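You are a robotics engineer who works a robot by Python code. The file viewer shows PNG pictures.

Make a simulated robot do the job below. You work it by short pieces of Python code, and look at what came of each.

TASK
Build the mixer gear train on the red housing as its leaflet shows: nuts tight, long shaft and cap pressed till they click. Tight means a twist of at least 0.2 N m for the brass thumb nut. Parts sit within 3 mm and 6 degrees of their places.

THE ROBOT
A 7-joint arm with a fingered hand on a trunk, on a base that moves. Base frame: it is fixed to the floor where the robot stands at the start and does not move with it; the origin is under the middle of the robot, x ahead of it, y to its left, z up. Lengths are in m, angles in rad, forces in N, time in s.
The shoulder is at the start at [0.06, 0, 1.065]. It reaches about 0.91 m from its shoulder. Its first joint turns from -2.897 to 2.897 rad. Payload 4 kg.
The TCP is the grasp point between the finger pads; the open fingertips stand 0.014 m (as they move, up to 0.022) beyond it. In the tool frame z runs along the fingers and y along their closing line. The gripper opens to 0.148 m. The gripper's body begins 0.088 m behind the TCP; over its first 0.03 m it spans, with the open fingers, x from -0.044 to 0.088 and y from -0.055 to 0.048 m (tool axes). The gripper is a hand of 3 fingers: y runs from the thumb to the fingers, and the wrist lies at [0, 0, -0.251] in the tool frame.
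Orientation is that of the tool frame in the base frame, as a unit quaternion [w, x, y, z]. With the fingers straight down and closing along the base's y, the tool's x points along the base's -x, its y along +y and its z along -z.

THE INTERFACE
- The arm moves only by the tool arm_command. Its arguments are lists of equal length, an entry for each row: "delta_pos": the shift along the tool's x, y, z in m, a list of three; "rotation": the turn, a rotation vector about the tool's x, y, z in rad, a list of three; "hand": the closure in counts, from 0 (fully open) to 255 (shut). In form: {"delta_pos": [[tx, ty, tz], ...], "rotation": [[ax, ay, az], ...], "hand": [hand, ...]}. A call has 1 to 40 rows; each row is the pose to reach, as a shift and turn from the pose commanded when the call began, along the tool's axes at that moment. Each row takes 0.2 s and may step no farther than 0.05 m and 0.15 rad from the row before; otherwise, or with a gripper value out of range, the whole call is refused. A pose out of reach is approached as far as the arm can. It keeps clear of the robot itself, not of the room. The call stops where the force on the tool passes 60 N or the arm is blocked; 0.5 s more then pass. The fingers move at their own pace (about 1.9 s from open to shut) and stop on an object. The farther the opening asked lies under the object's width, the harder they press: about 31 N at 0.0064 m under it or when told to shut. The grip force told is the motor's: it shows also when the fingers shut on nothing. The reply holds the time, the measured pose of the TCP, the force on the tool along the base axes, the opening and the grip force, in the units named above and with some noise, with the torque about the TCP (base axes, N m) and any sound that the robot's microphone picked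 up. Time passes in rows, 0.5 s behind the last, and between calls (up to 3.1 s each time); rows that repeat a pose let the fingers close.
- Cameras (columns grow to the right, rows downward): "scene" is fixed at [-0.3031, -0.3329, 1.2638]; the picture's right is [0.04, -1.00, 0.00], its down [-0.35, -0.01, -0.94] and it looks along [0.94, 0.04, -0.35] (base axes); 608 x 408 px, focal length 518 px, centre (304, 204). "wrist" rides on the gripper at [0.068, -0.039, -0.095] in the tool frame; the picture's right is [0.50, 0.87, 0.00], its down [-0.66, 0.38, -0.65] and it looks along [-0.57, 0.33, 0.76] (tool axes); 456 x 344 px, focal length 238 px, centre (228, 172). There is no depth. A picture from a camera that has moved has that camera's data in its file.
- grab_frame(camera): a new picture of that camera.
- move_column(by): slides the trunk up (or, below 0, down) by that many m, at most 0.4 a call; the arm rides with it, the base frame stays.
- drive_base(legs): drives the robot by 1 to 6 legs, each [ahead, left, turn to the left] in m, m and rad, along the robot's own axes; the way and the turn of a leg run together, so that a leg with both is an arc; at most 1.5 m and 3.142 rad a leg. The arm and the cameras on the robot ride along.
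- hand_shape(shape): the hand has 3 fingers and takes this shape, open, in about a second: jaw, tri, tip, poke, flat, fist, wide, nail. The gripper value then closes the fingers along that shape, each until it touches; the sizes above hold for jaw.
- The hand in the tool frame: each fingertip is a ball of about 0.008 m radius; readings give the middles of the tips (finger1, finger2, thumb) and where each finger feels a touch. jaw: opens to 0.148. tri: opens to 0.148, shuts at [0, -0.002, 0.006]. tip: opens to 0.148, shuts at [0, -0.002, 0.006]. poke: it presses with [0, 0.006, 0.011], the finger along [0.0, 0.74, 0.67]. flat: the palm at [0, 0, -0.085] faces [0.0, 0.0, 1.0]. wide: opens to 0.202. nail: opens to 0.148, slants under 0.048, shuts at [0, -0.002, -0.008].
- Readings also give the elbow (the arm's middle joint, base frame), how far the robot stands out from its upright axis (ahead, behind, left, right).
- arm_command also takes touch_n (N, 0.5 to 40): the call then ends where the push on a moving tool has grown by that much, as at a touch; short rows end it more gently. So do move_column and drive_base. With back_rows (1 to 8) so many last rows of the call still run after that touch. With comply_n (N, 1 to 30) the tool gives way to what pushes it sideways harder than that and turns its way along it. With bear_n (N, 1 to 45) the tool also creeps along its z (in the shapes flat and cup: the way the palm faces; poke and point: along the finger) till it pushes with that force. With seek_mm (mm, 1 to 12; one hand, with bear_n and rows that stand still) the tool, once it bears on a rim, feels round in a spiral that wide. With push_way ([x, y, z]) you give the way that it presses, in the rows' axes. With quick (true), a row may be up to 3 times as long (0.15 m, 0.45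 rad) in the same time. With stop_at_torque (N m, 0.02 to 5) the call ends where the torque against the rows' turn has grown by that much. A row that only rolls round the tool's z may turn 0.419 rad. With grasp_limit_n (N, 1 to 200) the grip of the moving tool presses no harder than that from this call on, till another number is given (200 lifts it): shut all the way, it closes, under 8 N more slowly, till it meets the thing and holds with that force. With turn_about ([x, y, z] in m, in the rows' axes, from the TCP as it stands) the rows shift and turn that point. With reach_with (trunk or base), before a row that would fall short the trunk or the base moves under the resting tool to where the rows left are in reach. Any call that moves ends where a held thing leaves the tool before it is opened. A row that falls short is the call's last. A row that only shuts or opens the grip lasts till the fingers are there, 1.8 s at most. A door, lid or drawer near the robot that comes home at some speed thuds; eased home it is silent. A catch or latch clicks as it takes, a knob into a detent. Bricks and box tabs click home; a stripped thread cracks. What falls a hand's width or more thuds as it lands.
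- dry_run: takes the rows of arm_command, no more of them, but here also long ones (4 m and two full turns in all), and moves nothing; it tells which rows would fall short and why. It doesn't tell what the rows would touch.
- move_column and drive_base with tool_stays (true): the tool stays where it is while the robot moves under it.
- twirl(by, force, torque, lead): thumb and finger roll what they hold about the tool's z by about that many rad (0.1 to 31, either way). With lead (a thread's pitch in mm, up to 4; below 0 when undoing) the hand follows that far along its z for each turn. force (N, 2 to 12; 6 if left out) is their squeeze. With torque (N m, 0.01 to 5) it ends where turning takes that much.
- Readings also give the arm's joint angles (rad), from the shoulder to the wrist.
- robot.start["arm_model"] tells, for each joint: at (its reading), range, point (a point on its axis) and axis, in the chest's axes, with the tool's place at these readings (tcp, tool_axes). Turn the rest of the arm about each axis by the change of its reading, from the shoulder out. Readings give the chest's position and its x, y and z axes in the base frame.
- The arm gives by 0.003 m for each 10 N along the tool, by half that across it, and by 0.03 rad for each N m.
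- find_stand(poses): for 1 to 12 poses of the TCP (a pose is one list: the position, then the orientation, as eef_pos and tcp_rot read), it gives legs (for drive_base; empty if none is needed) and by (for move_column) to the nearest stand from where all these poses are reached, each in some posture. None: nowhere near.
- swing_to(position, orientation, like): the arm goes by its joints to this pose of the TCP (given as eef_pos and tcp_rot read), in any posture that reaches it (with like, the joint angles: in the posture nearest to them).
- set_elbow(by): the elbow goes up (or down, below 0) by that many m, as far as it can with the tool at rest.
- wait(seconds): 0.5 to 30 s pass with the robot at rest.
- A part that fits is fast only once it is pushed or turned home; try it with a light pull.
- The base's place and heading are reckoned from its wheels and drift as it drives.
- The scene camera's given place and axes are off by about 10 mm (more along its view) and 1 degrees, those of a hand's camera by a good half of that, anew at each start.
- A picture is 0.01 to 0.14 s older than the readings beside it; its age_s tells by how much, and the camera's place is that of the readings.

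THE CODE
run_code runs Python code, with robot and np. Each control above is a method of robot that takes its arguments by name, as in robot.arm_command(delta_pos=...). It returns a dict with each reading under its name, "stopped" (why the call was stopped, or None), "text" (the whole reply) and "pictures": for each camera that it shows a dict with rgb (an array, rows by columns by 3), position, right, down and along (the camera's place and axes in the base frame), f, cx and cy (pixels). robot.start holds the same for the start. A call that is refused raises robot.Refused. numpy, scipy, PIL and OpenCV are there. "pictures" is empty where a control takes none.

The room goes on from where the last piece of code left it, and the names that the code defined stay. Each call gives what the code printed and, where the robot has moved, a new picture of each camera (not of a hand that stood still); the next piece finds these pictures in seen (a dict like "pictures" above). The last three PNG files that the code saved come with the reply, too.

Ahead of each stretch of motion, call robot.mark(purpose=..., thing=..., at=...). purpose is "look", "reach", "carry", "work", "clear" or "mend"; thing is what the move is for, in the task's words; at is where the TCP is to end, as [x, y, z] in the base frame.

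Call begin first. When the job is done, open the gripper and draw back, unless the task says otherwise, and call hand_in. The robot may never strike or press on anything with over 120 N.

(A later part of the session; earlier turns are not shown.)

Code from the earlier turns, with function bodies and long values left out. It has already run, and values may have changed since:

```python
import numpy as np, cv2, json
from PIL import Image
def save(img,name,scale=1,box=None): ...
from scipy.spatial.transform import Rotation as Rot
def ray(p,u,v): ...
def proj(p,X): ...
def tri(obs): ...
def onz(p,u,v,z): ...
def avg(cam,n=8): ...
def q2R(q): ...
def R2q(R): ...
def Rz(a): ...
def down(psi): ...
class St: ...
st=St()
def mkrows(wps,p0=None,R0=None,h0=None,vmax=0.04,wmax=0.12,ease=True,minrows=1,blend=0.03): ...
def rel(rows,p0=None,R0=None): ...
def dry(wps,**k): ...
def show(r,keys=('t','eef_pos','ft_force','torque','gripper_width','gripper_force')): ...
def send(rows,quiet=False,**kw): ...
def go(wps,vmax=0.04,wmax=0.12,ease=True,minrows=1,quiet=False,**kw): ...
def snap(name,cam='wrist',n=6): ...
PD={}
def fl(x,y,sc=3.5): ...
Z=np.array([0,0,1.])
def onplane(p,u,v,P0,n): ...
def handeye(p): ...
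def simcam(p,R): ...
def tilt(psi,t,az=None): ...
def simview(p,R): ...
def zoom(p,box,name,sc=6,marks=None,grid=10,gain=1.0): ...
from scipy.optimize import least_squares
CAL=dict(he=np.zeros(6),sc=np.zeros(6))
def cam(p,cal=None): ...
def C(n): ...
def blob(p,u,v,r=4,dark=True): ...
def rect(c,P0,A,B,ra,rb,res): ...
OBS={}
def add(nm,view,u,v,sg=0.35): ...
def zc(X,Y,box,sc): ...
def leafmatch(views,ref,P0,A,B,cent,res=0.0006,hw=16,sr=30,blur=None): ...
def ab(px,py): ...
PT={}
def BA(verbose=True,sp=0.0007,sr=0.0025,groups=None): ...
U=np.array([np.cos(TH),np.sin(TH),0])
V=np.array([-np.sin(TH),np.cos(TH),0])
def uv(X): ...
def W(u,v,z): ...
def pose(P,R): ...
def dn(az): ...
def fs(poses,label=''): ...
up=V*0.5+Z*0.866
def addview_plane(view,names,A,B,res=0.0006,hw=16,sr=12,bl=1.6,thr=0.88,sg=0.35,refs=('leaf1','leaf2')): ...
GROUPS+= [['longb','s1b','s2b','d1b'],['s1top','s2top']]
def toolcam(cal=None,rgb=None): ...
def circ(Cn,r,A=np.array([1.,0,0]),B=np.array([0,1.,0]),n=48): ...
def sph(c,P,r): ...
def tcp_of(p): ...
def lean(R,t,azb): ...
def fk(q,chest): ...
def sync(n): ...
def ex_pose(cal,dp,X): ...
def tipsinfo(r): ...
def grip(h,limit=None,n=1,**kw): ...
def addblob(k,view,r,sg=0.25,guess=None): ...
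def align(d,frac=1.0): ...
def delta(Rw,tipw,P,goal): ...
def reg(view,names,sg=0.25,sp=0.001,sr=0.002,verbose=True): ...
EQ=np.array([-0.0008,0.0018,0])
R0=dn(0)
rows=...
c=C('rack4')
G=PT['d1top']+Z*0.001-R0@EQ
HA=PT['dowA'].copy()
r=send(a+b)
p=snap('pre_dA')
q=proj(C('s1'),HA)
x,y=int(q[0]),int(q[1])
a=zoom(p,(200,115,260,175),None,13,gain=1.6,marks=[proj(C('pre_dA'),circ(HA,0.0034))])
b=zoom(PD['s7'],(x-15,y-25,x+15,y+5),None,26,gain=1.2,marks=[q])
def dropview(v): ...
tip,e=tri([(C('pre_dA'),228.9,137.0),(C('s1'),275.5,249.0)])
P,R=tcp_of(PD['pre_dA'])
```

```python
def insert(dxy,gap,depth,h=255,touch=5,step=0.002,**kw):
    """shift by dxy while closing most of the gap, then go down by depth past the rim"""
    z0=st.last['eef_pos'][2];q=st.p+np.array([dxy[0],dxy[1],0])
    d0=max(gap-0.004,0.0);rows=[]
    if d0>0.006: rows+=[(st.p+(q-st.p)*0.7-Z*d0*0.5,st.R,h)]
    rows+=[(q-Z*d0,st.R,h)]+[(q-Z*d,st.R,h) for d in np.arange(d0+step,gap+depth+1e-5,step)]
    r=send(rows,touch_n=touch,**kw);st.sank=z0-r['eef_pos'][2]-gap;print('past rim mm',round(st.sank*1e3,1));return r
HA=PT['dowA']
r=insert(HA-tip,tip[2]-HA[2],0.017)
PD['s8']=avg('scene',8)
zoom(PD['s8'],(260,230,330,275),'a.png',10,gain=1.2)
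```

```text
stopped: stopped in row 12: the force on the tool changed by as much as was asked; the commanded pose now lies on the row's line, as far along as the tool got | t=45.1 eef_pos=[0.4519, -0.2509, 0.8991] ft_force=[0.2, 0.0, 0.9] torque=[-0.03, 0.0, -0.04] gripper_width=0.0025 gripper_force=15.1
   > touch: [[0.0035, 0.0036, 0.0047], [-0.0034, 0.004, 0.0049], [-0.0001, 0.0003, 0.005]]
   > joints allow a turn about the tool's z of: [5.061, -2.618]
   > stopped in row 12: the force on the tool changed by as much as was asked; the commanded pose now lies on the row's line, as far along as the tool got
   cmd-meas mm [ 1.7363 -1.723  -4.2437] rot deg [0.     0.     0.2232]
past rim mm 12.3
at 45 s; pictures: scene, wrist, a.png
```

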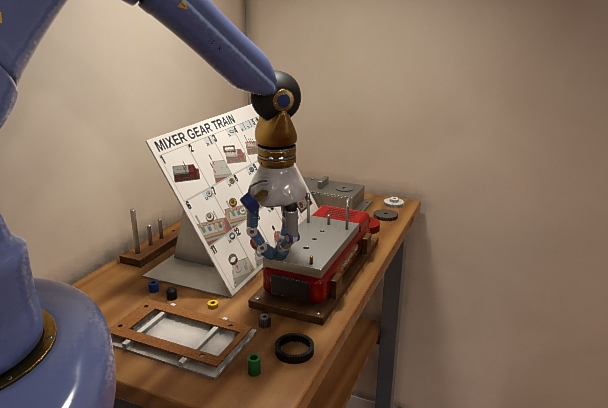

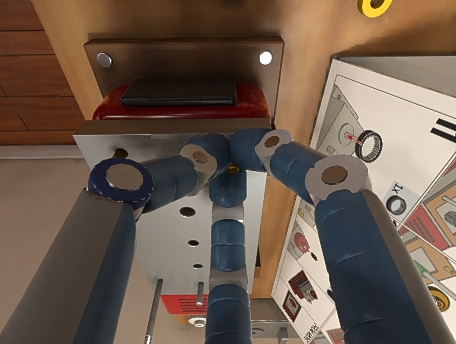

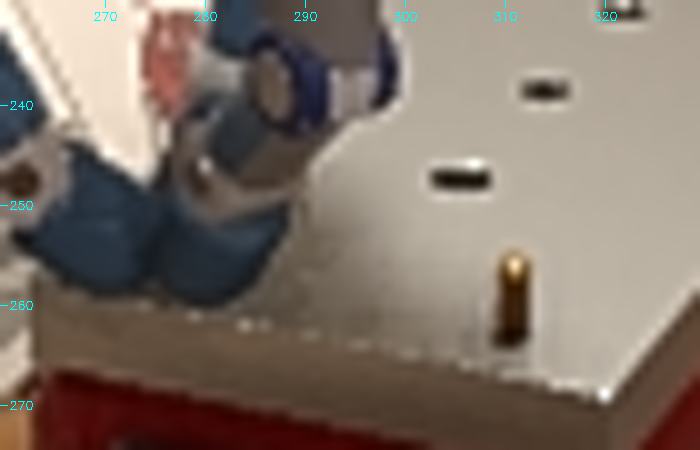

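```python
def ortho(view,z,ur,vr,res=0.0003,name=None,gain=1.0,marks=None,grid=0.01):
    im,_,_=rect(C(view),W(0,0,z),U,V,ur,vr,res);im=np.clip(im*gain,0,255).astype(np.uint8).copy()
    for u in np.arange(np.ceil(ur[0]/grid)*grid,ur[1],grid):
        X=int((u-ur[0])/res);cv2.line(im,(X,0),(X,6),(0,255,255),1);cv2.putText(im,'%d'%round(u*1e3),(X-12,18),0,0.35,(0,255,255),1)
    for v in np.arange(np.ceil(vr[0]/grid)*grid,vr[1],grid):
        Y=int((vr[1]-v)/res);cv2.line(im,(0,Y),(6,Y),(0,255,255),1);cv2.putText(im,'%d'%round(v*1e3),(8,Y+4),0,0.35,(0,255,255),1)
    for m in (marks or []):
        m=np.asarray(m,float);Q=np.array([uv(x)[:2] for x in m.reshape(-1,3)]);Q=np.stack([(Q[:,0]-ur[0])/res,(vr[1]-Q[:,1])/res],1)
        if m.ndim==1: cv2.drawMarker(im,tuple(int(round(a)) for a in Q[0]),(0,255,0),cv2.MARKER_CROSS,9,1)
        else: cv2.polylines(im,[np.round(Q*8).astype(np.int32)],False,(0,255,0),1,cv2.LINE_AA,3)
    if name: Image.fromarray(im).save(name)
    return im
for k in ['gh1','gh2','gh3','gh4','gin1','gin2','gin3','gin4','trayc1']: print(k,uv(PT[k]))
a=ortho('w0',PT['gh1'][2],(-0.29,-0.10),(0.01,0.25),0.0003,grid=0.02)
b=ortho('w0',0.884,(-0.08,0.13),(-0.12,0.12),0.0003,grid=0.02)
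n=min(len(a),len(b));Image.fromarray(np.hstack([a[:n],b[:n]])).save('a.png')
a=zoom(PD['s1'],(298,186,358,236),None,12,gain=1.2);b=zoom(PD['leaf1'],(175,40,225,90),None,12,gain=1.2);Image.fromarray(np.hstack([a,b])).save('b.png')
```

```text
gh1 [-0.2468  0.0555  0.8156]
gh2 [-0.1688  0.0549  0.8156]
gh3 [-0.236   0.2094  0.8156]
gh4 [-0.1765  0.2084  0.8156]
gin1 [-0.2389  0.0339  0.8156]
gin2 [-0.1787  0.0327  0.8156]
gin3 [-0.2359  0.1905  0.8156]
gin4 [-0.1764  0.1898  0.8156]
trayc1 [-0.2675  0.0216  0.8041]
at 45 s; pictures: a.png, b.png
```

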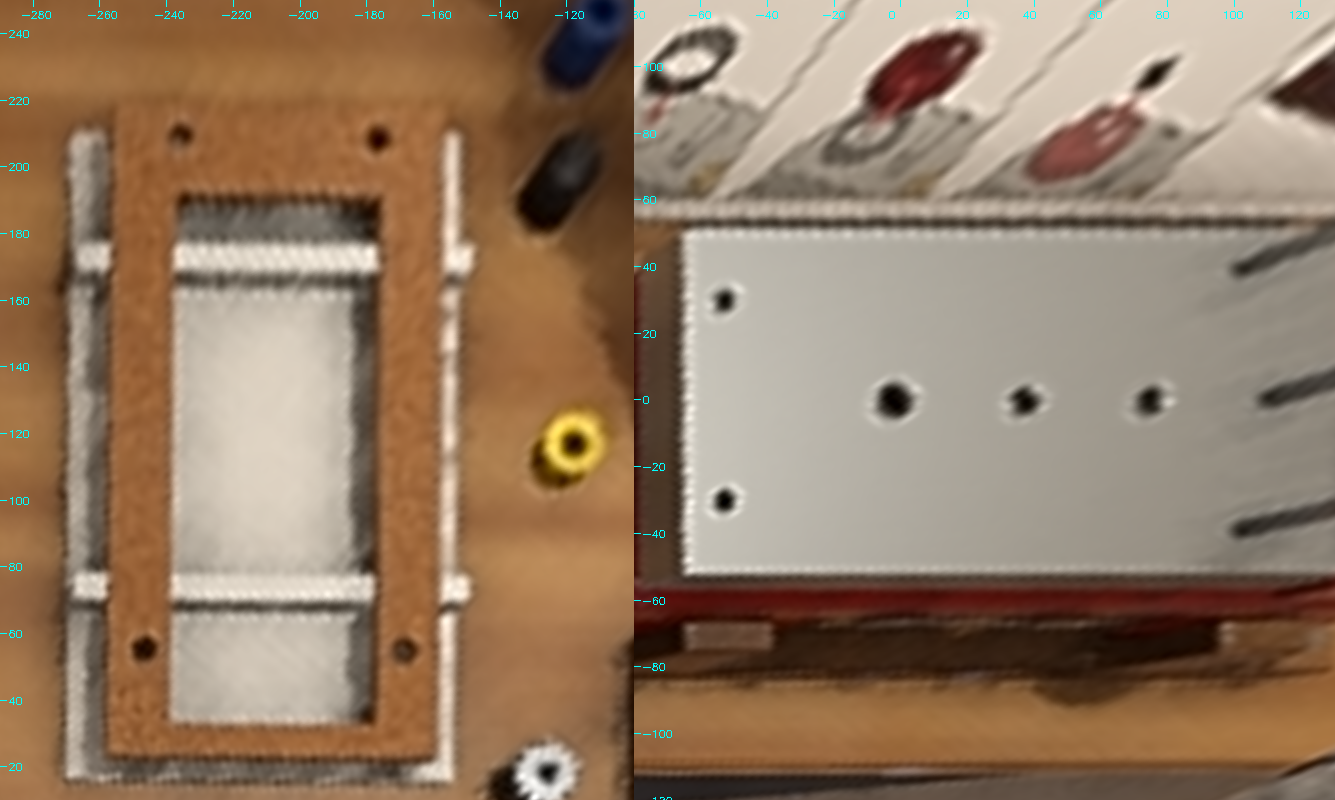

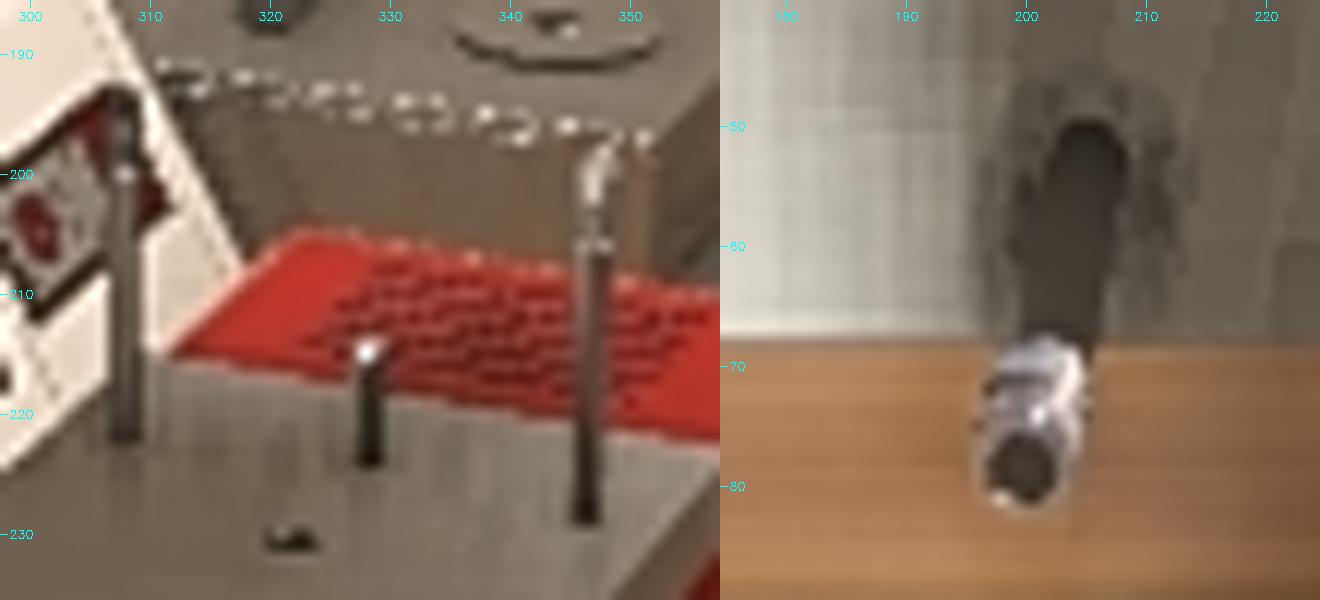

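```python
robot.mark(purpose='clear',thing='second brass dowel',at=(st.p+Z*0.03).tolist())
r=send([(st.p+Z*0.0005,st.R,215)],quiet=True)
GC=W(-0.2067,0.162,0.821)
robot.mark(purpose='reach',thing='gasket',at=GC.tolist())
rows=mkrows([(st.p+Z*0.035,None,200),(W(-0.17,0.13,0.935),dn(-25),30),(GC+Z*0.07,dn(-30.6),8),(GC+Z*0.03,None,8)],vmax=0.035)
print(robot.dry_run(**rel(rows))['text'].split('\n')[0])
r=send(rows);tipsinfo(r)
p=snap('gk1');PD['s9']=avg('scene',10)
c=C('gk1')
zoom(p,(0,0,456,344),'a.png',2.5,marks=[proj(c,PT[k]) for k in ['gh1','gh2','gh3','gh4','gin1','gin2','gin3','gin4','yellow','pinion','blue','screw1']],grid=20)
zoom(PD['s9'],(260,240,330,275),'b.png',10,gain=1.2)
```

```text
every row is in reach
stopped: None | t=48.8 eef_pos=[0.3587, -0.074, 0.8504] ft_force=[-0.2, 0.1, 0.2] torque=[0.01, 0.02, 0.02] gripper_width=0.1397 gripper_force=0.1
   > joints allow a turn about the tool's z of: [4.538, -3.84]
   cmd-meas mm [-0.3543  2.0876  0.6   ] rot deg [0.1616 0.0124 0.0399]
   tips [[0.0687, 0.0403, 0.0064], [-0.069, 0.0401, 0.0059], [-0.0005, -0.0796, 0.0065]] mean mm [-0.3  0.3  6.3]
at 49 s; pictures: scene, wrist, a.png, b.png
```

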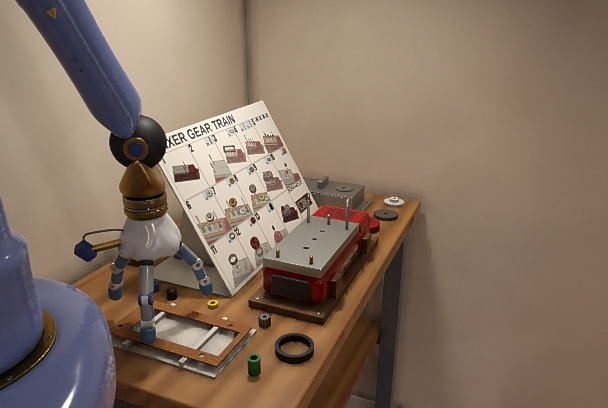

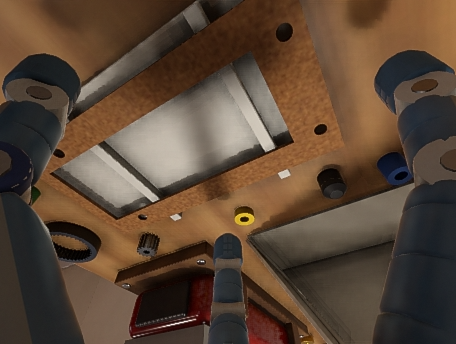

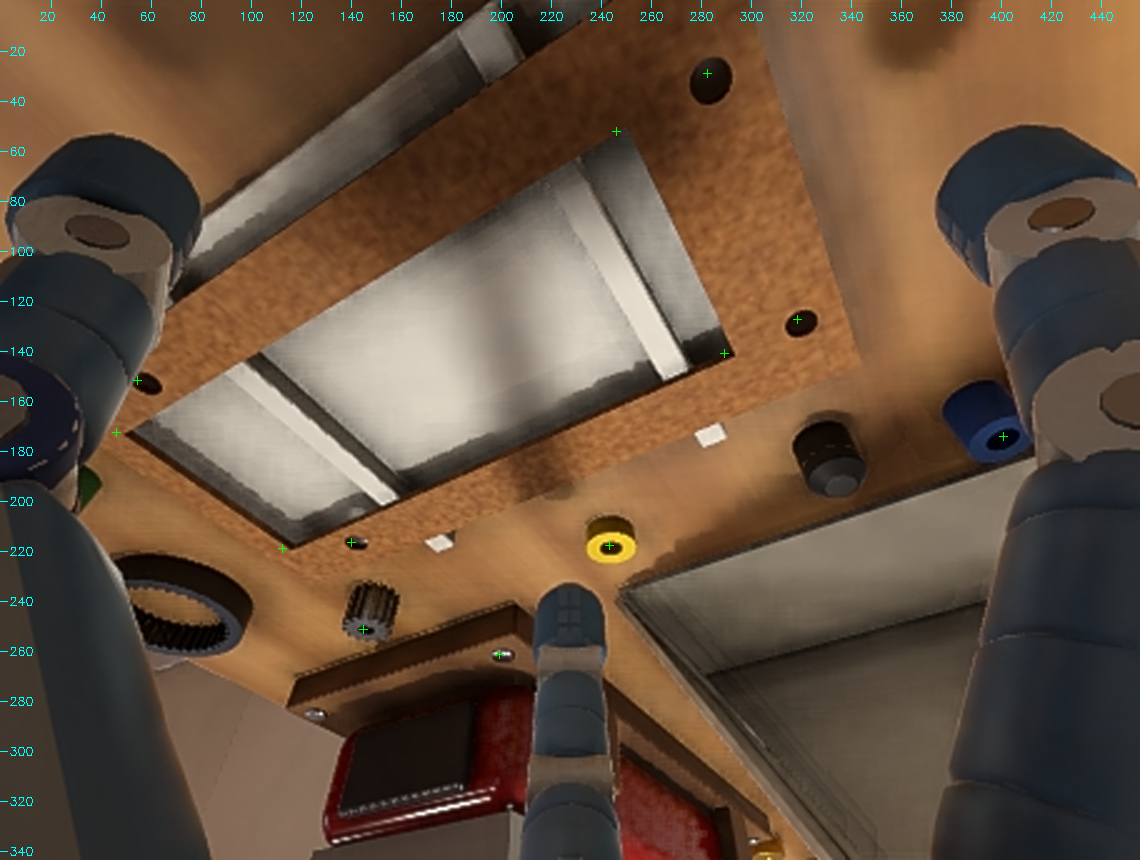

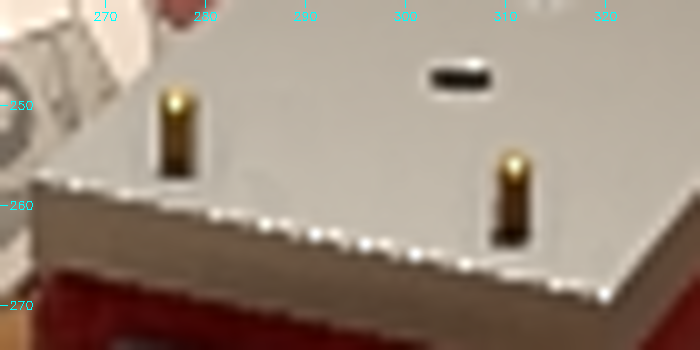

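```python
g=lambda X,Y: zc(X,Y,(0,0),2.5)
for k,(X,Y,rr) in {'gh3':(711,81,12),'gh4':(801,323,8.5),'yellow':(611,547,5.5),'pinion':(366,630,3.5)}.items(): addblob(k,'gk1',rr,0.3,guess=g(X,Y))
for k,(X,Y,sg) in {'gh2':(356,542,.6),'gh1':(146,383,.6),'gin4':(735,356,.6),'gin2':(293,548,.6),'gin1':(124,433,.6),'gin3':(627,130,1.0),'blue':(1003,438,.4),'screw1':(503,656,.8),'screw2':(316,715,.8)}.items(): add(k,'gk1',*g(X,Y),sg)
add('captop','gk1',*g(841,484),0.5);add('captop','s1',*zc(382,541,(95,180),5),0.7);add('captop','w0',*zc(1138,752,(55,75),6),0.7)
sd=BA(sp=0.001,verbose=False);print(CAL['he']*1e3,PD['gk1']['dp']*1e3)
for k in ['gh1','gh2','gh3','gh4','gin1','gin2','gin3','gin4','trayc1','yellow','blue','pinion','green','captop','dowA','dowB']: print(k,uv(PT[k]))
print('tcp',uv(tcp_of(PD['gk1'])[0]))
zg=PT['gh3'][2]
for nm,(X,Y) in {'corner':(862,366),'end':(765,20),'side':(560,492),'side2':(400,137)}.items(): print(nm,uv(onz(C('gk1'),*g(X,Y),zg)))
ortho('gk1',zg,(-0.28,-0.13),(0.09,0.24),0.0002,'a.png',gain=1.3);
```

```text
gh3 gk1 [284.1  32.1] -> 283.87 32.46
gh4 gk1 [320.1 128.9] -> 320.18 129.03
yellow gk1 [244.1 218.5] -> 243.92 218.91
pinion gk1 [146.1 251.7] -> 146.09 251.69
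[ 0.3941 -0.6975  5.2699 -8.1787 -1.0147  5.9468] [-1.186   0.4594  0.1413  0.2912  1.024  -0.5073]
gh1 [-0.2462  0.0557  0.8148]
gh2 [-0.1682  0.0551  0.8148]
gh3 [-0.2354  0.2095  0.8149]
gh4 [-0.1755  0.2089  0.8149]
gin1 [-0.2384  0.0342  0.8148]
gin2 [-0.1771  0.034   0.8148]
gin3 [-0.2358  0.1921  0.8148]
gin4 [-0.1747  0.1916  0.8148]
trayc1 [-0.2671  0.0217  0.8037]
yellow [-0.1121  0.1228  0.8069]
blue [-0.1087  0.2473  0.8151]
pinion [-0.1252  0.0185  0.815 ]
green [-0.2319 -0.0199  0.8239]
captop [-0.1165  0.2028  0.8176]
dowA [-0.0527  0.0296  0.8839]
dowB [-0.0526 -0.0301  0.8839]
tcp [-0.205   0.1602  0.85  ]
corner [-0.1549  0.2187  0.8149]
end [-0.2394  0.2213  0.8149]
side [-0.1543  0.1271  0.8149]
side2 [-0.2577  0.1535  0.8149]
at 49 s; pictures: a.png
```

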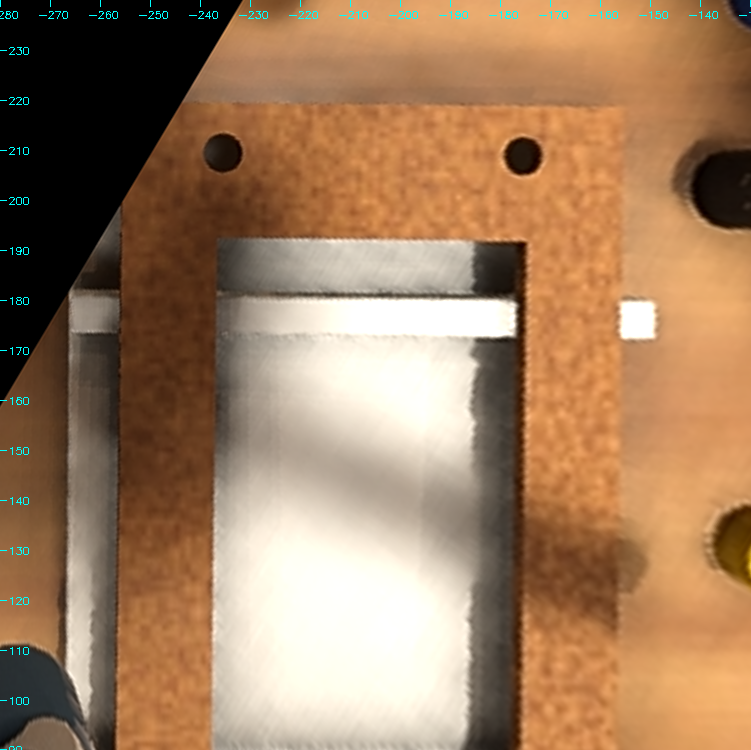

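```python
sync('gk1')
GC=W(-0.206,0.1605,0.8203)
robot.mark(purpose='reach',thing='gasket',at=GC.tolist())
r=go([(GC,None,12)],vmax=0.01,touch_n=4)
assert not r['stopped']
r=grip(255,10)
p=snap('gk2')
c=C('gk2')
zoom(p,(0,0,456,344),'a.png',2,marks=[proj(c,PT[k]) for k in ['gh1','gh2','gh3','gh4','gin1','gin2','gin3','gin4','yellow','pinion','blue','screw1']],grid=20);
```

```text
stopped: None | t=50.4 eef_pos=[0.358, -0.0712, 0.8207] ft_force=[-0.5, 0.3, -0.4] torque=[0.0, 0.02, -0.01] gripper_width=0.1421 gripper_force=0.0
   > joints allow a turn about the tool's z of: [4.712, -3.84]
   cmd-meas mm [ 0.4732 -2.3628 -0.4   ] rot deg [ 0.0746  0.087  -0.1217]
stopped: None | t=52.3 eef_pos=[0.3578, -0.0713, 0.821] ft_force=[-0.4, 0.4, 0.2] torque=[0.02, 0.01, -0.04] gripper_width=0.1121 gripper_force=10.3
   > mean force: [0.21, -0.03, -0.06]
   > touch: [[0.0458, 0.0266, 0.0074], [-0.0509, 0.0275, 0.0061], [-0.0029, -0.0602, 0.0059]]
   > joints allow a turn about the tool's z of: [4.712, -3.84]
   cmd-meas mm [ 0.6732 -2.2628 -0.7   ] rot deg [ 0.0746  0.087  -0.1217]
   tips [[0.0515, 0.0295, 0.0073], [-0.0543, 0.0328, 0.0063], [0.0007, -0.0634, 0.0062]] mean mm [-0.7 -0.4  6.6]
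at 52 s; pictures: scene, wrist, a.png
```

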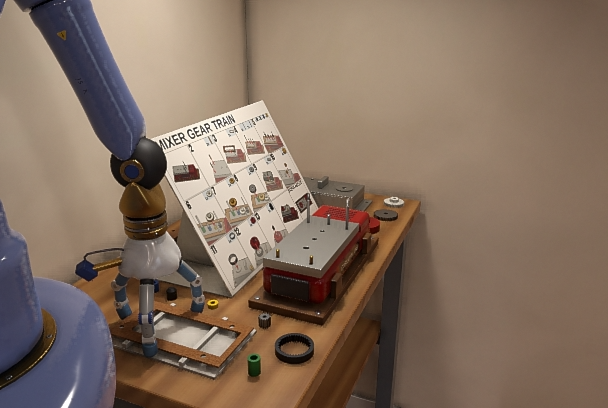

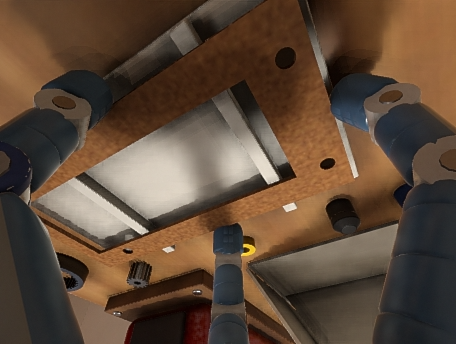

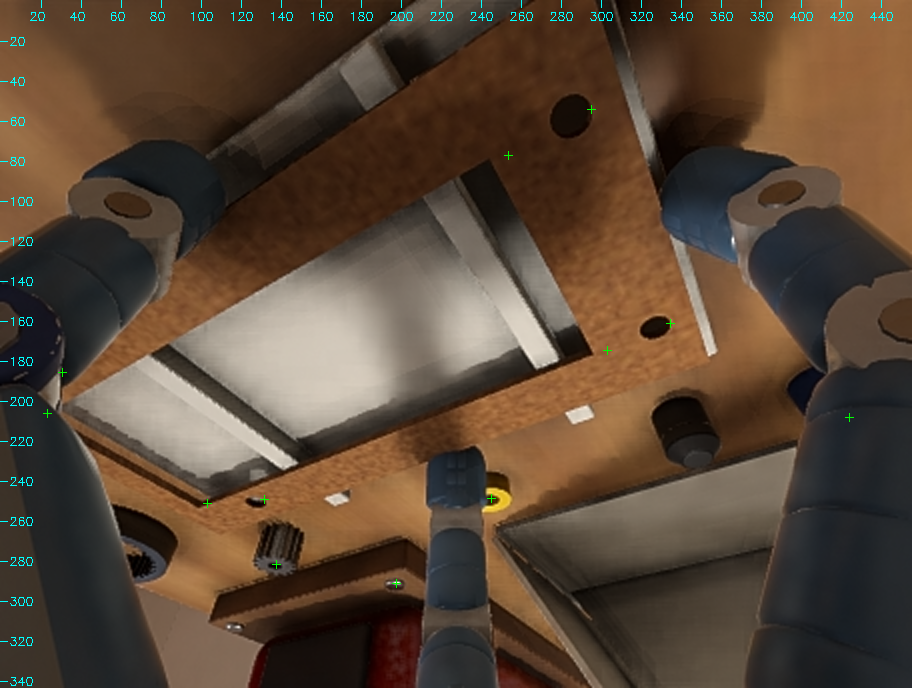

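```python
robot.mark(purpose='carry',thing='gasket',at=W(-0.009,0,0.893).tolist())
a=mkrows([(st.p+Z*0.02,None,255)],vmax=0.01,ease=False)
b=mkrows([(W(-0.195,0.14,0.93),dn(-25),255),(W(-0.11,0.05,0.975),dn(30)),(W(-0.009,0,0.975),dn(60)),(W(-0.009,0,0.965),None)],p0=a[-1][0],vmax=0.03,wmax=0.11)
print(robot.dry_run(**rel(a+b))['text'].split('\n')[0])
r=send(a+b);tipsinfo(r)
p=snap('gk3');PD['s10']=avg('scene',10)
c=C('gk3')
zoom(p,(0,0,456,344),'a.png',3,marks=[proj(c,PT[k]) for k in ['dowA','dowB','holeL','hole2','hole3','yellow']],grid=20);
zoom(PD['s10'],(250,175,375,275),'b.png',8,gain=1.2);
```

```text
every row is in reach
stopped: None | t=57.1 eef_pos=[0.4859, -0.2931, 0.965] ft_force=[-0.1, 0.2, 0.2] torque=[-0.03, 0.04, 0.04] gripper_width=0.1025 gripper_force=10.0
   > touch: [[0.0408, 0.0231, 0.007], [-0.0512, 0.0259, 0.0058], [-0.002, -0.0613, 0.006]]
   > joints allow a turn about the tool's z of: [6.109, -1.396]
   cmd-meas mm [ 0.5063 -0.0131  0.    ] rot deg [ 0.2378 -0.0954  0.2247]
   tips [[0.0462, 0.0259, 0.0074], [-0.0545, 0.0305, 0.0062], [0.0007, -0.0634, 0.0062]] mean mm [-2.5 -2.3  6.6]
at 57 s; pictures: scene, wrist, a.png, b.png
```

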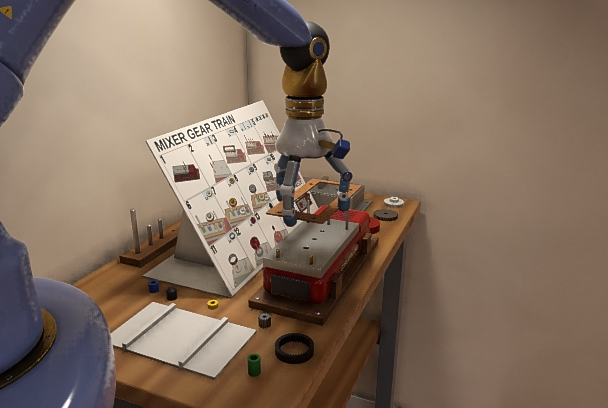

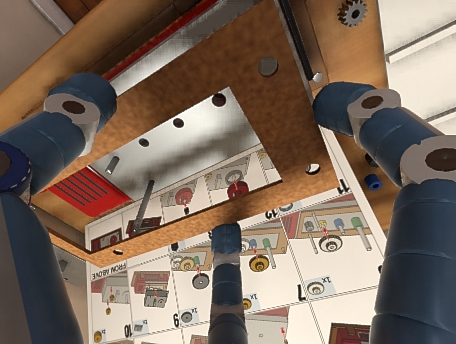

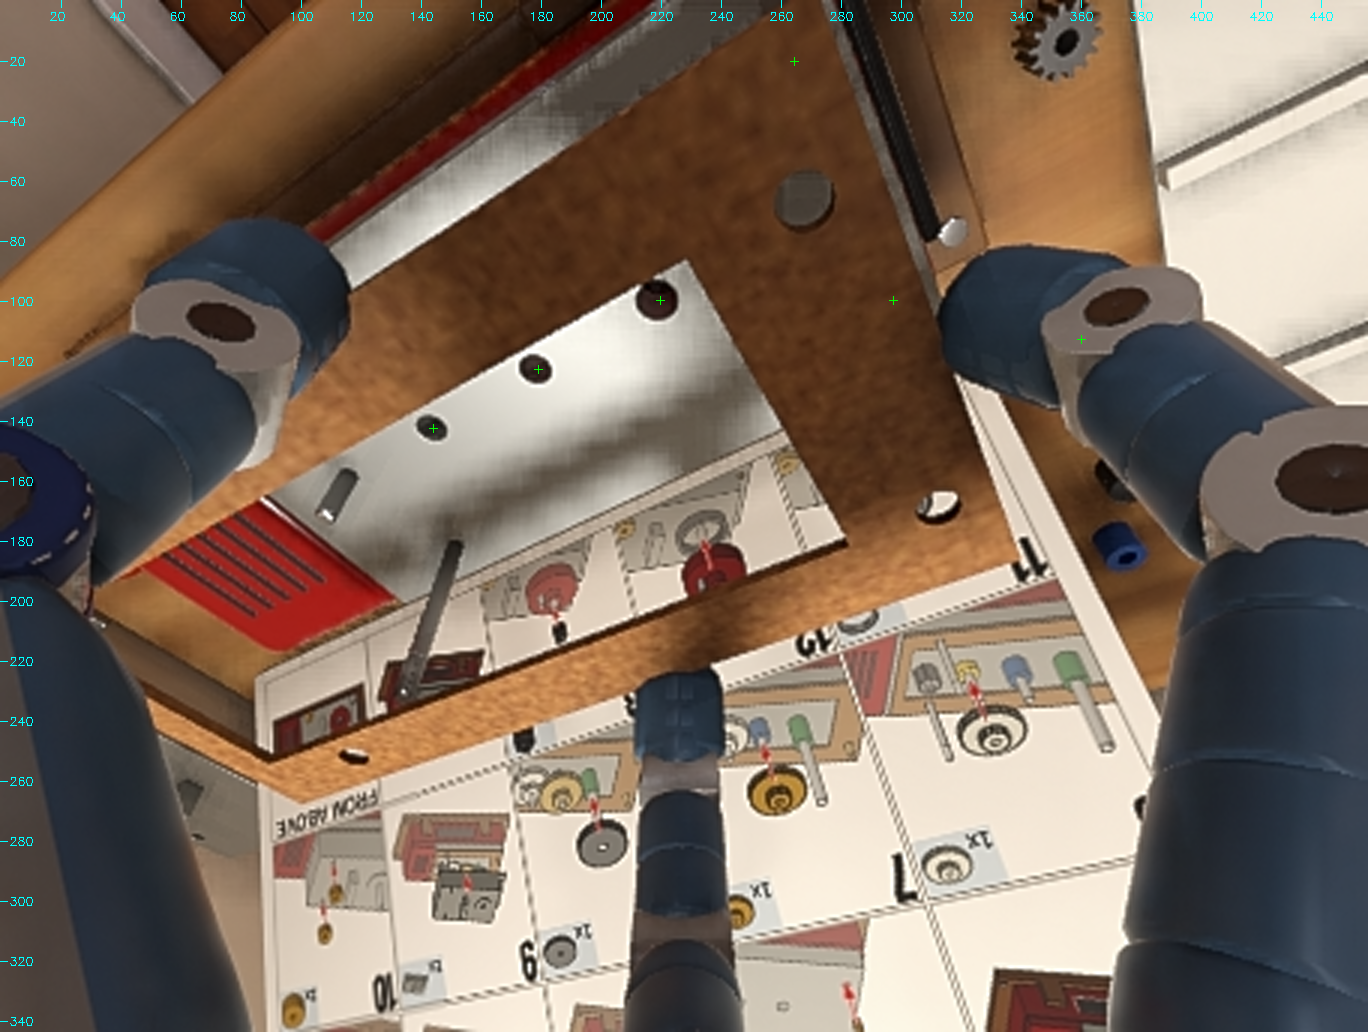

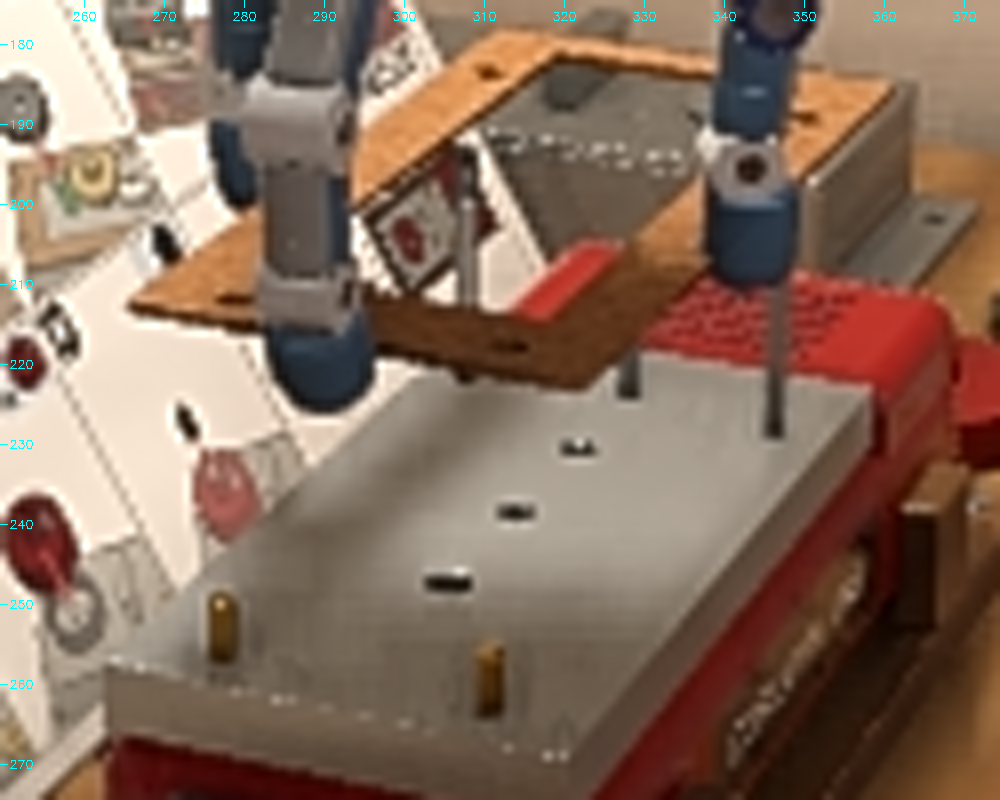

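```python
g=lambda X,Y: zc(X,Y,(0,0),3)
for k,rr in [('holeL',8.5),('hole2',7),('hole3',6)]: addblob(k,'gk3',rr)
addblob('pinion','gk3',5.5,0.4,guess=g(1067,41));add('blue','gk3',*g(1127,556),0.5);add('screw1','gk3',*g(953,232),0.8)
print(addview_plane('gk3',[k for k in OBS if k.startswith('lf')],U,up,bl=1.0,thr=0.9,sg=0.2))
add('studRb','gk3',*g(455,546),.6);add('studRb','s1',*zc(125,438,(298,186),12),.5);add('studRb','leaf1',*zc(1085-720,157,(175,40),12),.5)
add('studRt','s1',*zc(122,93,(298,186),12),.7);add('studRt','leaf1',*zc(1022-720,468,(175,40),12),.3)
add('studFb','s1',*zc(586,520,(298,186),12),.5);add('studFb','w0',*zc(188,815,(55,75),6),.6)
add('motb','s1',*zc(370,460,(298,186),12),.5);add('motb','gk3',*g(347,476),.7);add('mott','s1',*zc(368,348,(298,186),12),.6);add('mott','gk3',*g(326,514),.6)
GROUPS[0]+=['studRb','studFb','motb']
sd=BA(sp=0.001,verbose=False);print(CAL['he']*1e3,PD['gk3']['dp']*1e3)
for k in ['studRb','studRt','studFb','motb','mott','dowA','dowB','holeL']: print(k,uv(PT[k]))
# gasket model: origin between the dowel holes, x toward the stud holes
o=(PT['gh3']+PT['gh4'])/2;ex=(PT['gh1']+PT['gh2'])/2-o;ex[2]=0;ex/=np.linalg.norm(ex);Rg=np.stack([ex,np.cross(Z,ex),Z],1)
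GM={k:Rg.T@(PT[k]-o) for k in ['gh1','gh2','gh3','gh4','gin1','gin2','gin3','gin4']};print(GM)
def fitpose(model,obs,p0,R0,prior=(0.02,0.1)):
    def f(x):
        R=Rot.from_rotvec(x[3:]).as_matrix()@R0
        return np.r_[np.concatenate([(proj(C(v),p0+x[:3]+R@model[k])-[a,b])/sg for k,v,a,b,sg in obs]),x[:3]/prior[0],x[3:]/prior[1]]
    so=least_squares(f,np.zeros(6),x_scale=0.001);print('fit res',np.linalg.norm(so.fun[:-6].reshape(-1,2),axis=1).round(1))
    return p0+so.x[:3],Rot.from_rotvec(so.x[3:]).as_matrix()@R0
sz=lambda X,Y: zc(X,Y,(250,175),8)
gob=[('gh3','gk3',*g(804.5,200),.4),('gh4','gk3',*g(938,507),.4),('gh2','gk3',*g(353,756),.4),('gin3','gk3',*g(686,258),.6),('gin4','gk3',*g(848,545),.6),('gin2','gk3',*g(272,761),.6),
     ('gh2','s10',*sz(489,73),.3),('gh1','s10',*sz(805,118),.3),('gh3','s10',*sz(510,346),.3),('gh4','s10',*sz(235,298),.4)]
RB=np.stack([U,V,Z],1)
gp,gR=fitpose(GM,gob,W(-0.045,0,0.96),RB)
print('gasket',uv(gp),'rot deg (u,v,z)',np.degrees(Rot.from_matrix(RB.T@gR).as_rotvec()));
for k in ['gh1','gh2','gh3','gh4']: print(k,uv(gp+gR@GM[k]))
print('tcp',uv(tcp_of(PD['gk3'])[0]))
h0=blob(PD['gk3'],*g(353,756),5.5)
r=robot.wait(seconds=0.5);st.last=r;tipsinfo(r);p=snap('gk3b',n=3);print(h0,blob(p,*g(353,756),5.5))
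d=p['rgb']-PD['gk3']['rgb'];save(np.clip(128+3*d,0,255),'a.png',1.5)
```

```text
holeL gk3 [219.5  99.4] -> 218.36 98.89
hole2 gk3 [178.8 122.5] -> 177.98 122.56
hole3 gk3 [144.  142.1] -> 143.48 142.17
pinion gk3 [355.3  13.3] -> 355.1 13.65
11
[ 0.3268 -0.6192  5.2765 -8.1066 -0.5682  6.1376] [-0.8028  0.1628  0.7327  1.379   0.9505 -0.3052]
studRb [0.1016 0.039  0.884 ]
studRt [0.1014 0.0397 0.943 ]
studFb [ 0.1022 -0.0388  0.8839]
motb [0.1098 0.0001 0.8839]
mott [ 0.1068 -0.0008  0.9044]
dowA [-0.0527  0.0296  0.8839]
dowB [-0.0526 -0.0301  0.8839]
holeL [-0.002  -0.0005  0.884 ]
{'gh1': array([ 0.1538, -0.039 , -0.    ]), 'gh2': array([ 0.1536,  0.039 , -0.    ]), 'gh3': array([ 0.0001, -0.0299,  0.    ]), 'gh4': array([-0.0001,  0.0299, -0.    ]), 'gin1': array([ 0.1752, -0.0309, -0.    ]), 'gin2': array([ 0.1748,  0.0304, -0.0001]), 'gin3': array([ 0.0174, -0.0301, -0.    ]), 'gin4': array([ 0.0172,  0.031 , -0.0001])}
fit res [1.2 1.2 0.6 2.8 0.4 1.5 0.7 0.7 0.7 0.6]
gasket [-0.0451 -0.0008  0.9609] rot deg (u,v,z) [-0.0398  0.312  -0.673 ]
gh1 [ 0.1082 -0.0415  0.9601]
gh2 [0.1089 0.0364 0.96  ]
gh3 [-0.0454 -0.0307  0.9609]
gh4 [-0.0448  0.0291  0.9609]
tcp [-0.0086  0.0008  0.9658]
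   tips [[0.0462, 0.0259, 0.0074], [-0.0545, 0.0305, 0.0062], [0.0007, -0.0634, 0.0062]] mean mm [-2.5 -2.3  6.6]
(np.float64(117.35917575402812), np.float64(252.44588961946616)) (np.float64(117.36352208132925), np.float64(252.44692829033667))
at 58 s; pictures: scene, wrist, a.png
```

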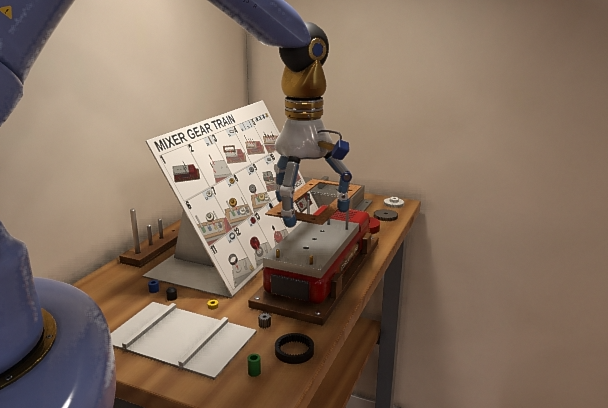

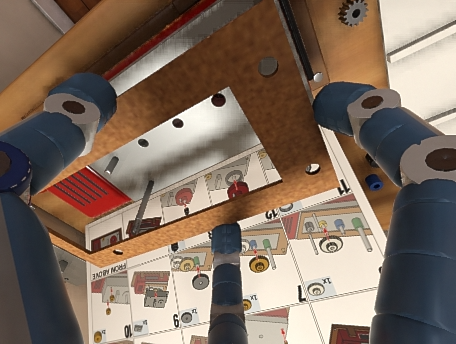

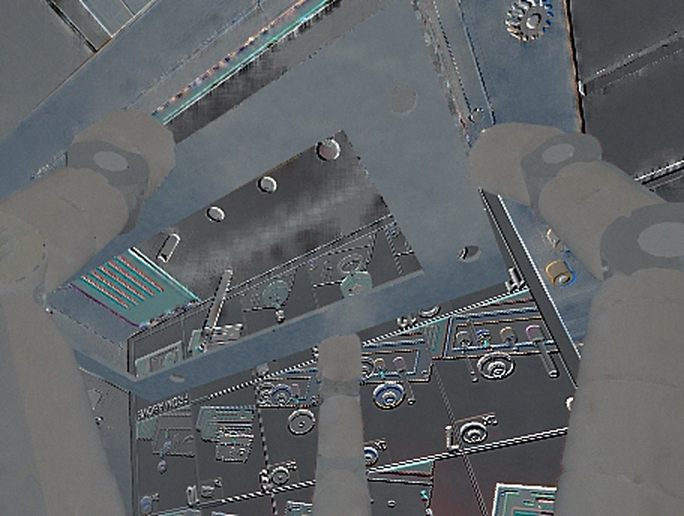

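```python
def track(src,dst,names=None,hw=7,sr=6,thr=0.8):
    """carry observations from one view to a nearby one by template matching"""
    A=PD[src]['rgb'].mean(2).astype(np.float32);B=PD[dst]['rgb'].mean(2).astype(np.float32);n=0
    for k in (names or list(OBS)):
        if src not in OBS[k] or k not in PT: continue
        u,v,sg=OBS[k][src];q=proj(C(dst),PT[k])
        T=cv2.getRectSubPix(A,(2*hw+1,)*2,(u,v));I=cv2.getRectSubPix(B,(2*(hw+sr)+1,)*2,(float(q[0]),float(q[1])))
        m=cv2.matchTemplate(I,T,cv2.TM_CCOEFF_NORMED);j,i=np.unravel_index(m.argmax(),m.shape)
        if m.max()<thr or min(i,j)==0 or max(i,j)==2*sr: continue
        dx=.5*(m[j,i-1]-m[j,i+1])/(m[j,i-1]-2*m[j,i]+m[j,i+1]);dy=.5*(m[j-1,i]-m[j+1,i])/(m[j-1,i]-2*m[j,i]+m[j+1,i])
        add(k,dst,q[0]+i+dx-sr,q[1]+j+dy-sr,sg);n+=1
    return n
print(track('gk3','gk3b'));reg('gk3b',None)
Pa,Ra=tcp_of(PD['gk3']);Pb,Rb=tcp_of(PD['gk3b']);print((Pb-Pa)*1e3,np.degrees(Rot.from_matrix(Rb@Ra.T).as_rotvec()))
gp_t=Ra.T@(gp-Pa);gR_t=Ra.T@gR   # gasket in the tool frame
def place_delta(Pnow,Rnow,p_t,R_t,pgoal,Rgoal):
    Rn=Rgoal@R_t.T;Pn=pgoal-Rn@p_t
    return st.p+(Pn-Pnow),(Rn@Rnow.T)@st.R
def settle(name,scene=None,n=6):
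    st.last=robot.wait(seconds=0.5);p=snap(name,n=n)
    if scene: PD[scene]=avg('scene',10)
    return p
goal=W(-0.0522,0.0,0.9485)
p1,R1=place_delta(Pb,Rb,gp_t,gR_t,goal,RB)
print((p1-st.p)*1e3)
r=go([(p1,R1)],vmax=0.006,wmax=0.02)
p=settle('gk4','s11')
print(addview_plane('gk4',[k for k in OBS if k.startswith('lf')],U,up,bl=1.0,thr=0.9,sg=0.2),track('gk3','gk4',['holeL','hole2','hole3','pinion','blue','studRb','motb']));reg('gk4',None)
P,R=tcp_of(p)
for k in ['gh1','gh2','gh3','gh4']: print(k,uv(P+R@(gp_t+gR_t@GM[k])))
a=zoom(p,(95,225,145,270),None,12,gain=1.1,marks=[proj(C('gk4'),PT['studRt'])]);b=zoom(PD['s11'],(298,180,358,225),None,12,gain=1.2);Image.fromarray(np.hstack([a,b])).save('a.png')
```

```text
20
reg gk3b [-0.11  1.04 -1.36] [0.01 0.07 0.02] res [0.24 0.49 0.3  0.12 0.07 0.29 0.1  0.21 0.03 0.06 0.2  0.16 0.16 0.11 0.31 0.11 0.05 0.55 0.14 0.07]
[-0.1945  0.6209 -0.7746] [-0.1267 -0.1119 -0.1403]
[ -6.0483   2.9998 -11.4356]
stopped: None | t=58.9 eef_pos=[0.481, -0.2885, 0.954] ft_force=[0.1, -0.3, 0.5] torque=[0.01, 0.01, -0.01] gripper_width=0.1025 gripper_force=9.6
   > touch: [[0.0405, 0.0233, 0.0075], [-0.05, 0.0258, 0.0062], [-0.0018, -0.061, 0.0057]]
   > joints allow a turn about the tool's z of: [6.109, -1.396]
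   cmd-meas mm [-0.6419 -1.6133 -0.4356] rot deg [-0.0696 -0.0889 -0.1132]
12 7
reg gk4 [-1.34  0.29  0.34] [ 0.06  0.06 -0.03] res [0.21 0.33 0.33 0.12 0.13 0.09 0.08 0.04 0.16 0.12 0.08 0.02 0.06 0.03 0.08 0.04 0.04 1.67 0.04]
gh1 [ 0.1018 -0.0372  0.9478]
gh2 [0.1013 0.0407 0.9483]
gh3 [-0.052  -0.0287  0.9488]
gh4 [-0.0523  0.0311  0.9492]
at 59 s; pictures: scene, wrist, a.png
```

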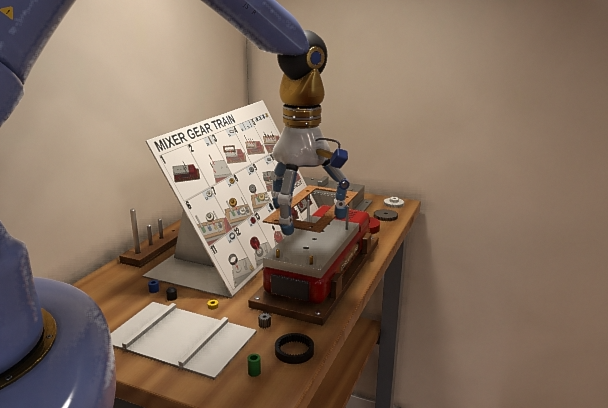

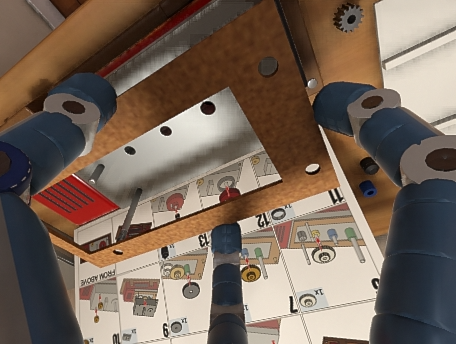

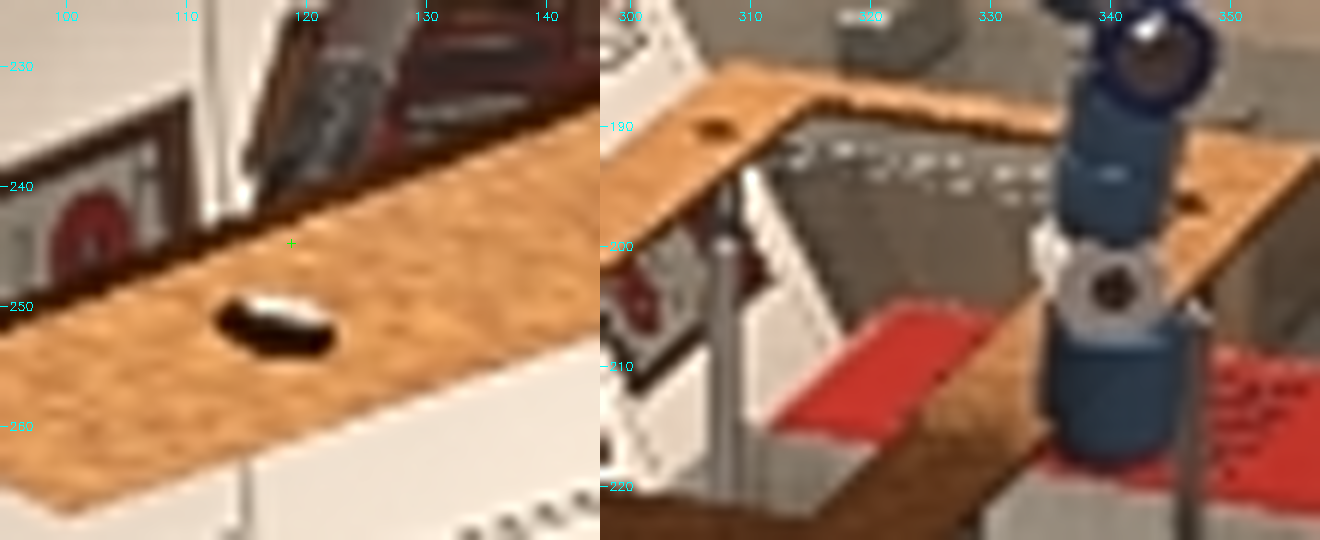

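```python
z0=st.last['eef_pos'][2];q=st.p-V*0.0013
ds=np.r_[0.0005,0.002,0.004,0.006,0.008,np.arange(0.012,0.045,0.005),np.arange(0.045,0.0595,0.002)]
r=send([(q-Z*d,st.R,255) for d in ds],touch_n=4);print('down mm',(z0-r['eef_pos'][2])*1e3);tipsinfo(r)
p=settle('gk5','s12')
save(p['rgb'],'a.png',2);zoom(PD['s12'],(250,190,375,280),'b.png',7,gain=1.2);
```

```text
stopped: None | t=63.8 eef_pos=[0.4788, -0.2888, 0.8964] ft_force=[0.0, 0.1, 1.1] torque=[-0.01, 0.06, -0.01] gripper_width=0.1034 gripper_force=9.7
   > touch: [[0.042, 0.0227, 0.009], [-0.0512, 0.0263, 0.0071], [-0.0021, -0.0614, 0.0058]]
   > joints allow a turn about the tool's z of: [6.109, -1.396]
   cmd-meas mm [ 1.1007 -2.5302 -1.8356] rot deg [-0.0696 -0.0889 -0.1132]
down mm 57.59999999999999
   tips [[0.0474, 0.0263, 0.0067], [-0.0543, 0.0302, 0.0073], [0.0007, -0.0634, 0.0062]] mean mm [-2.1 -2.3  6.7]
at 64 s; pictures: scene, wrist, a.png, b.png
```

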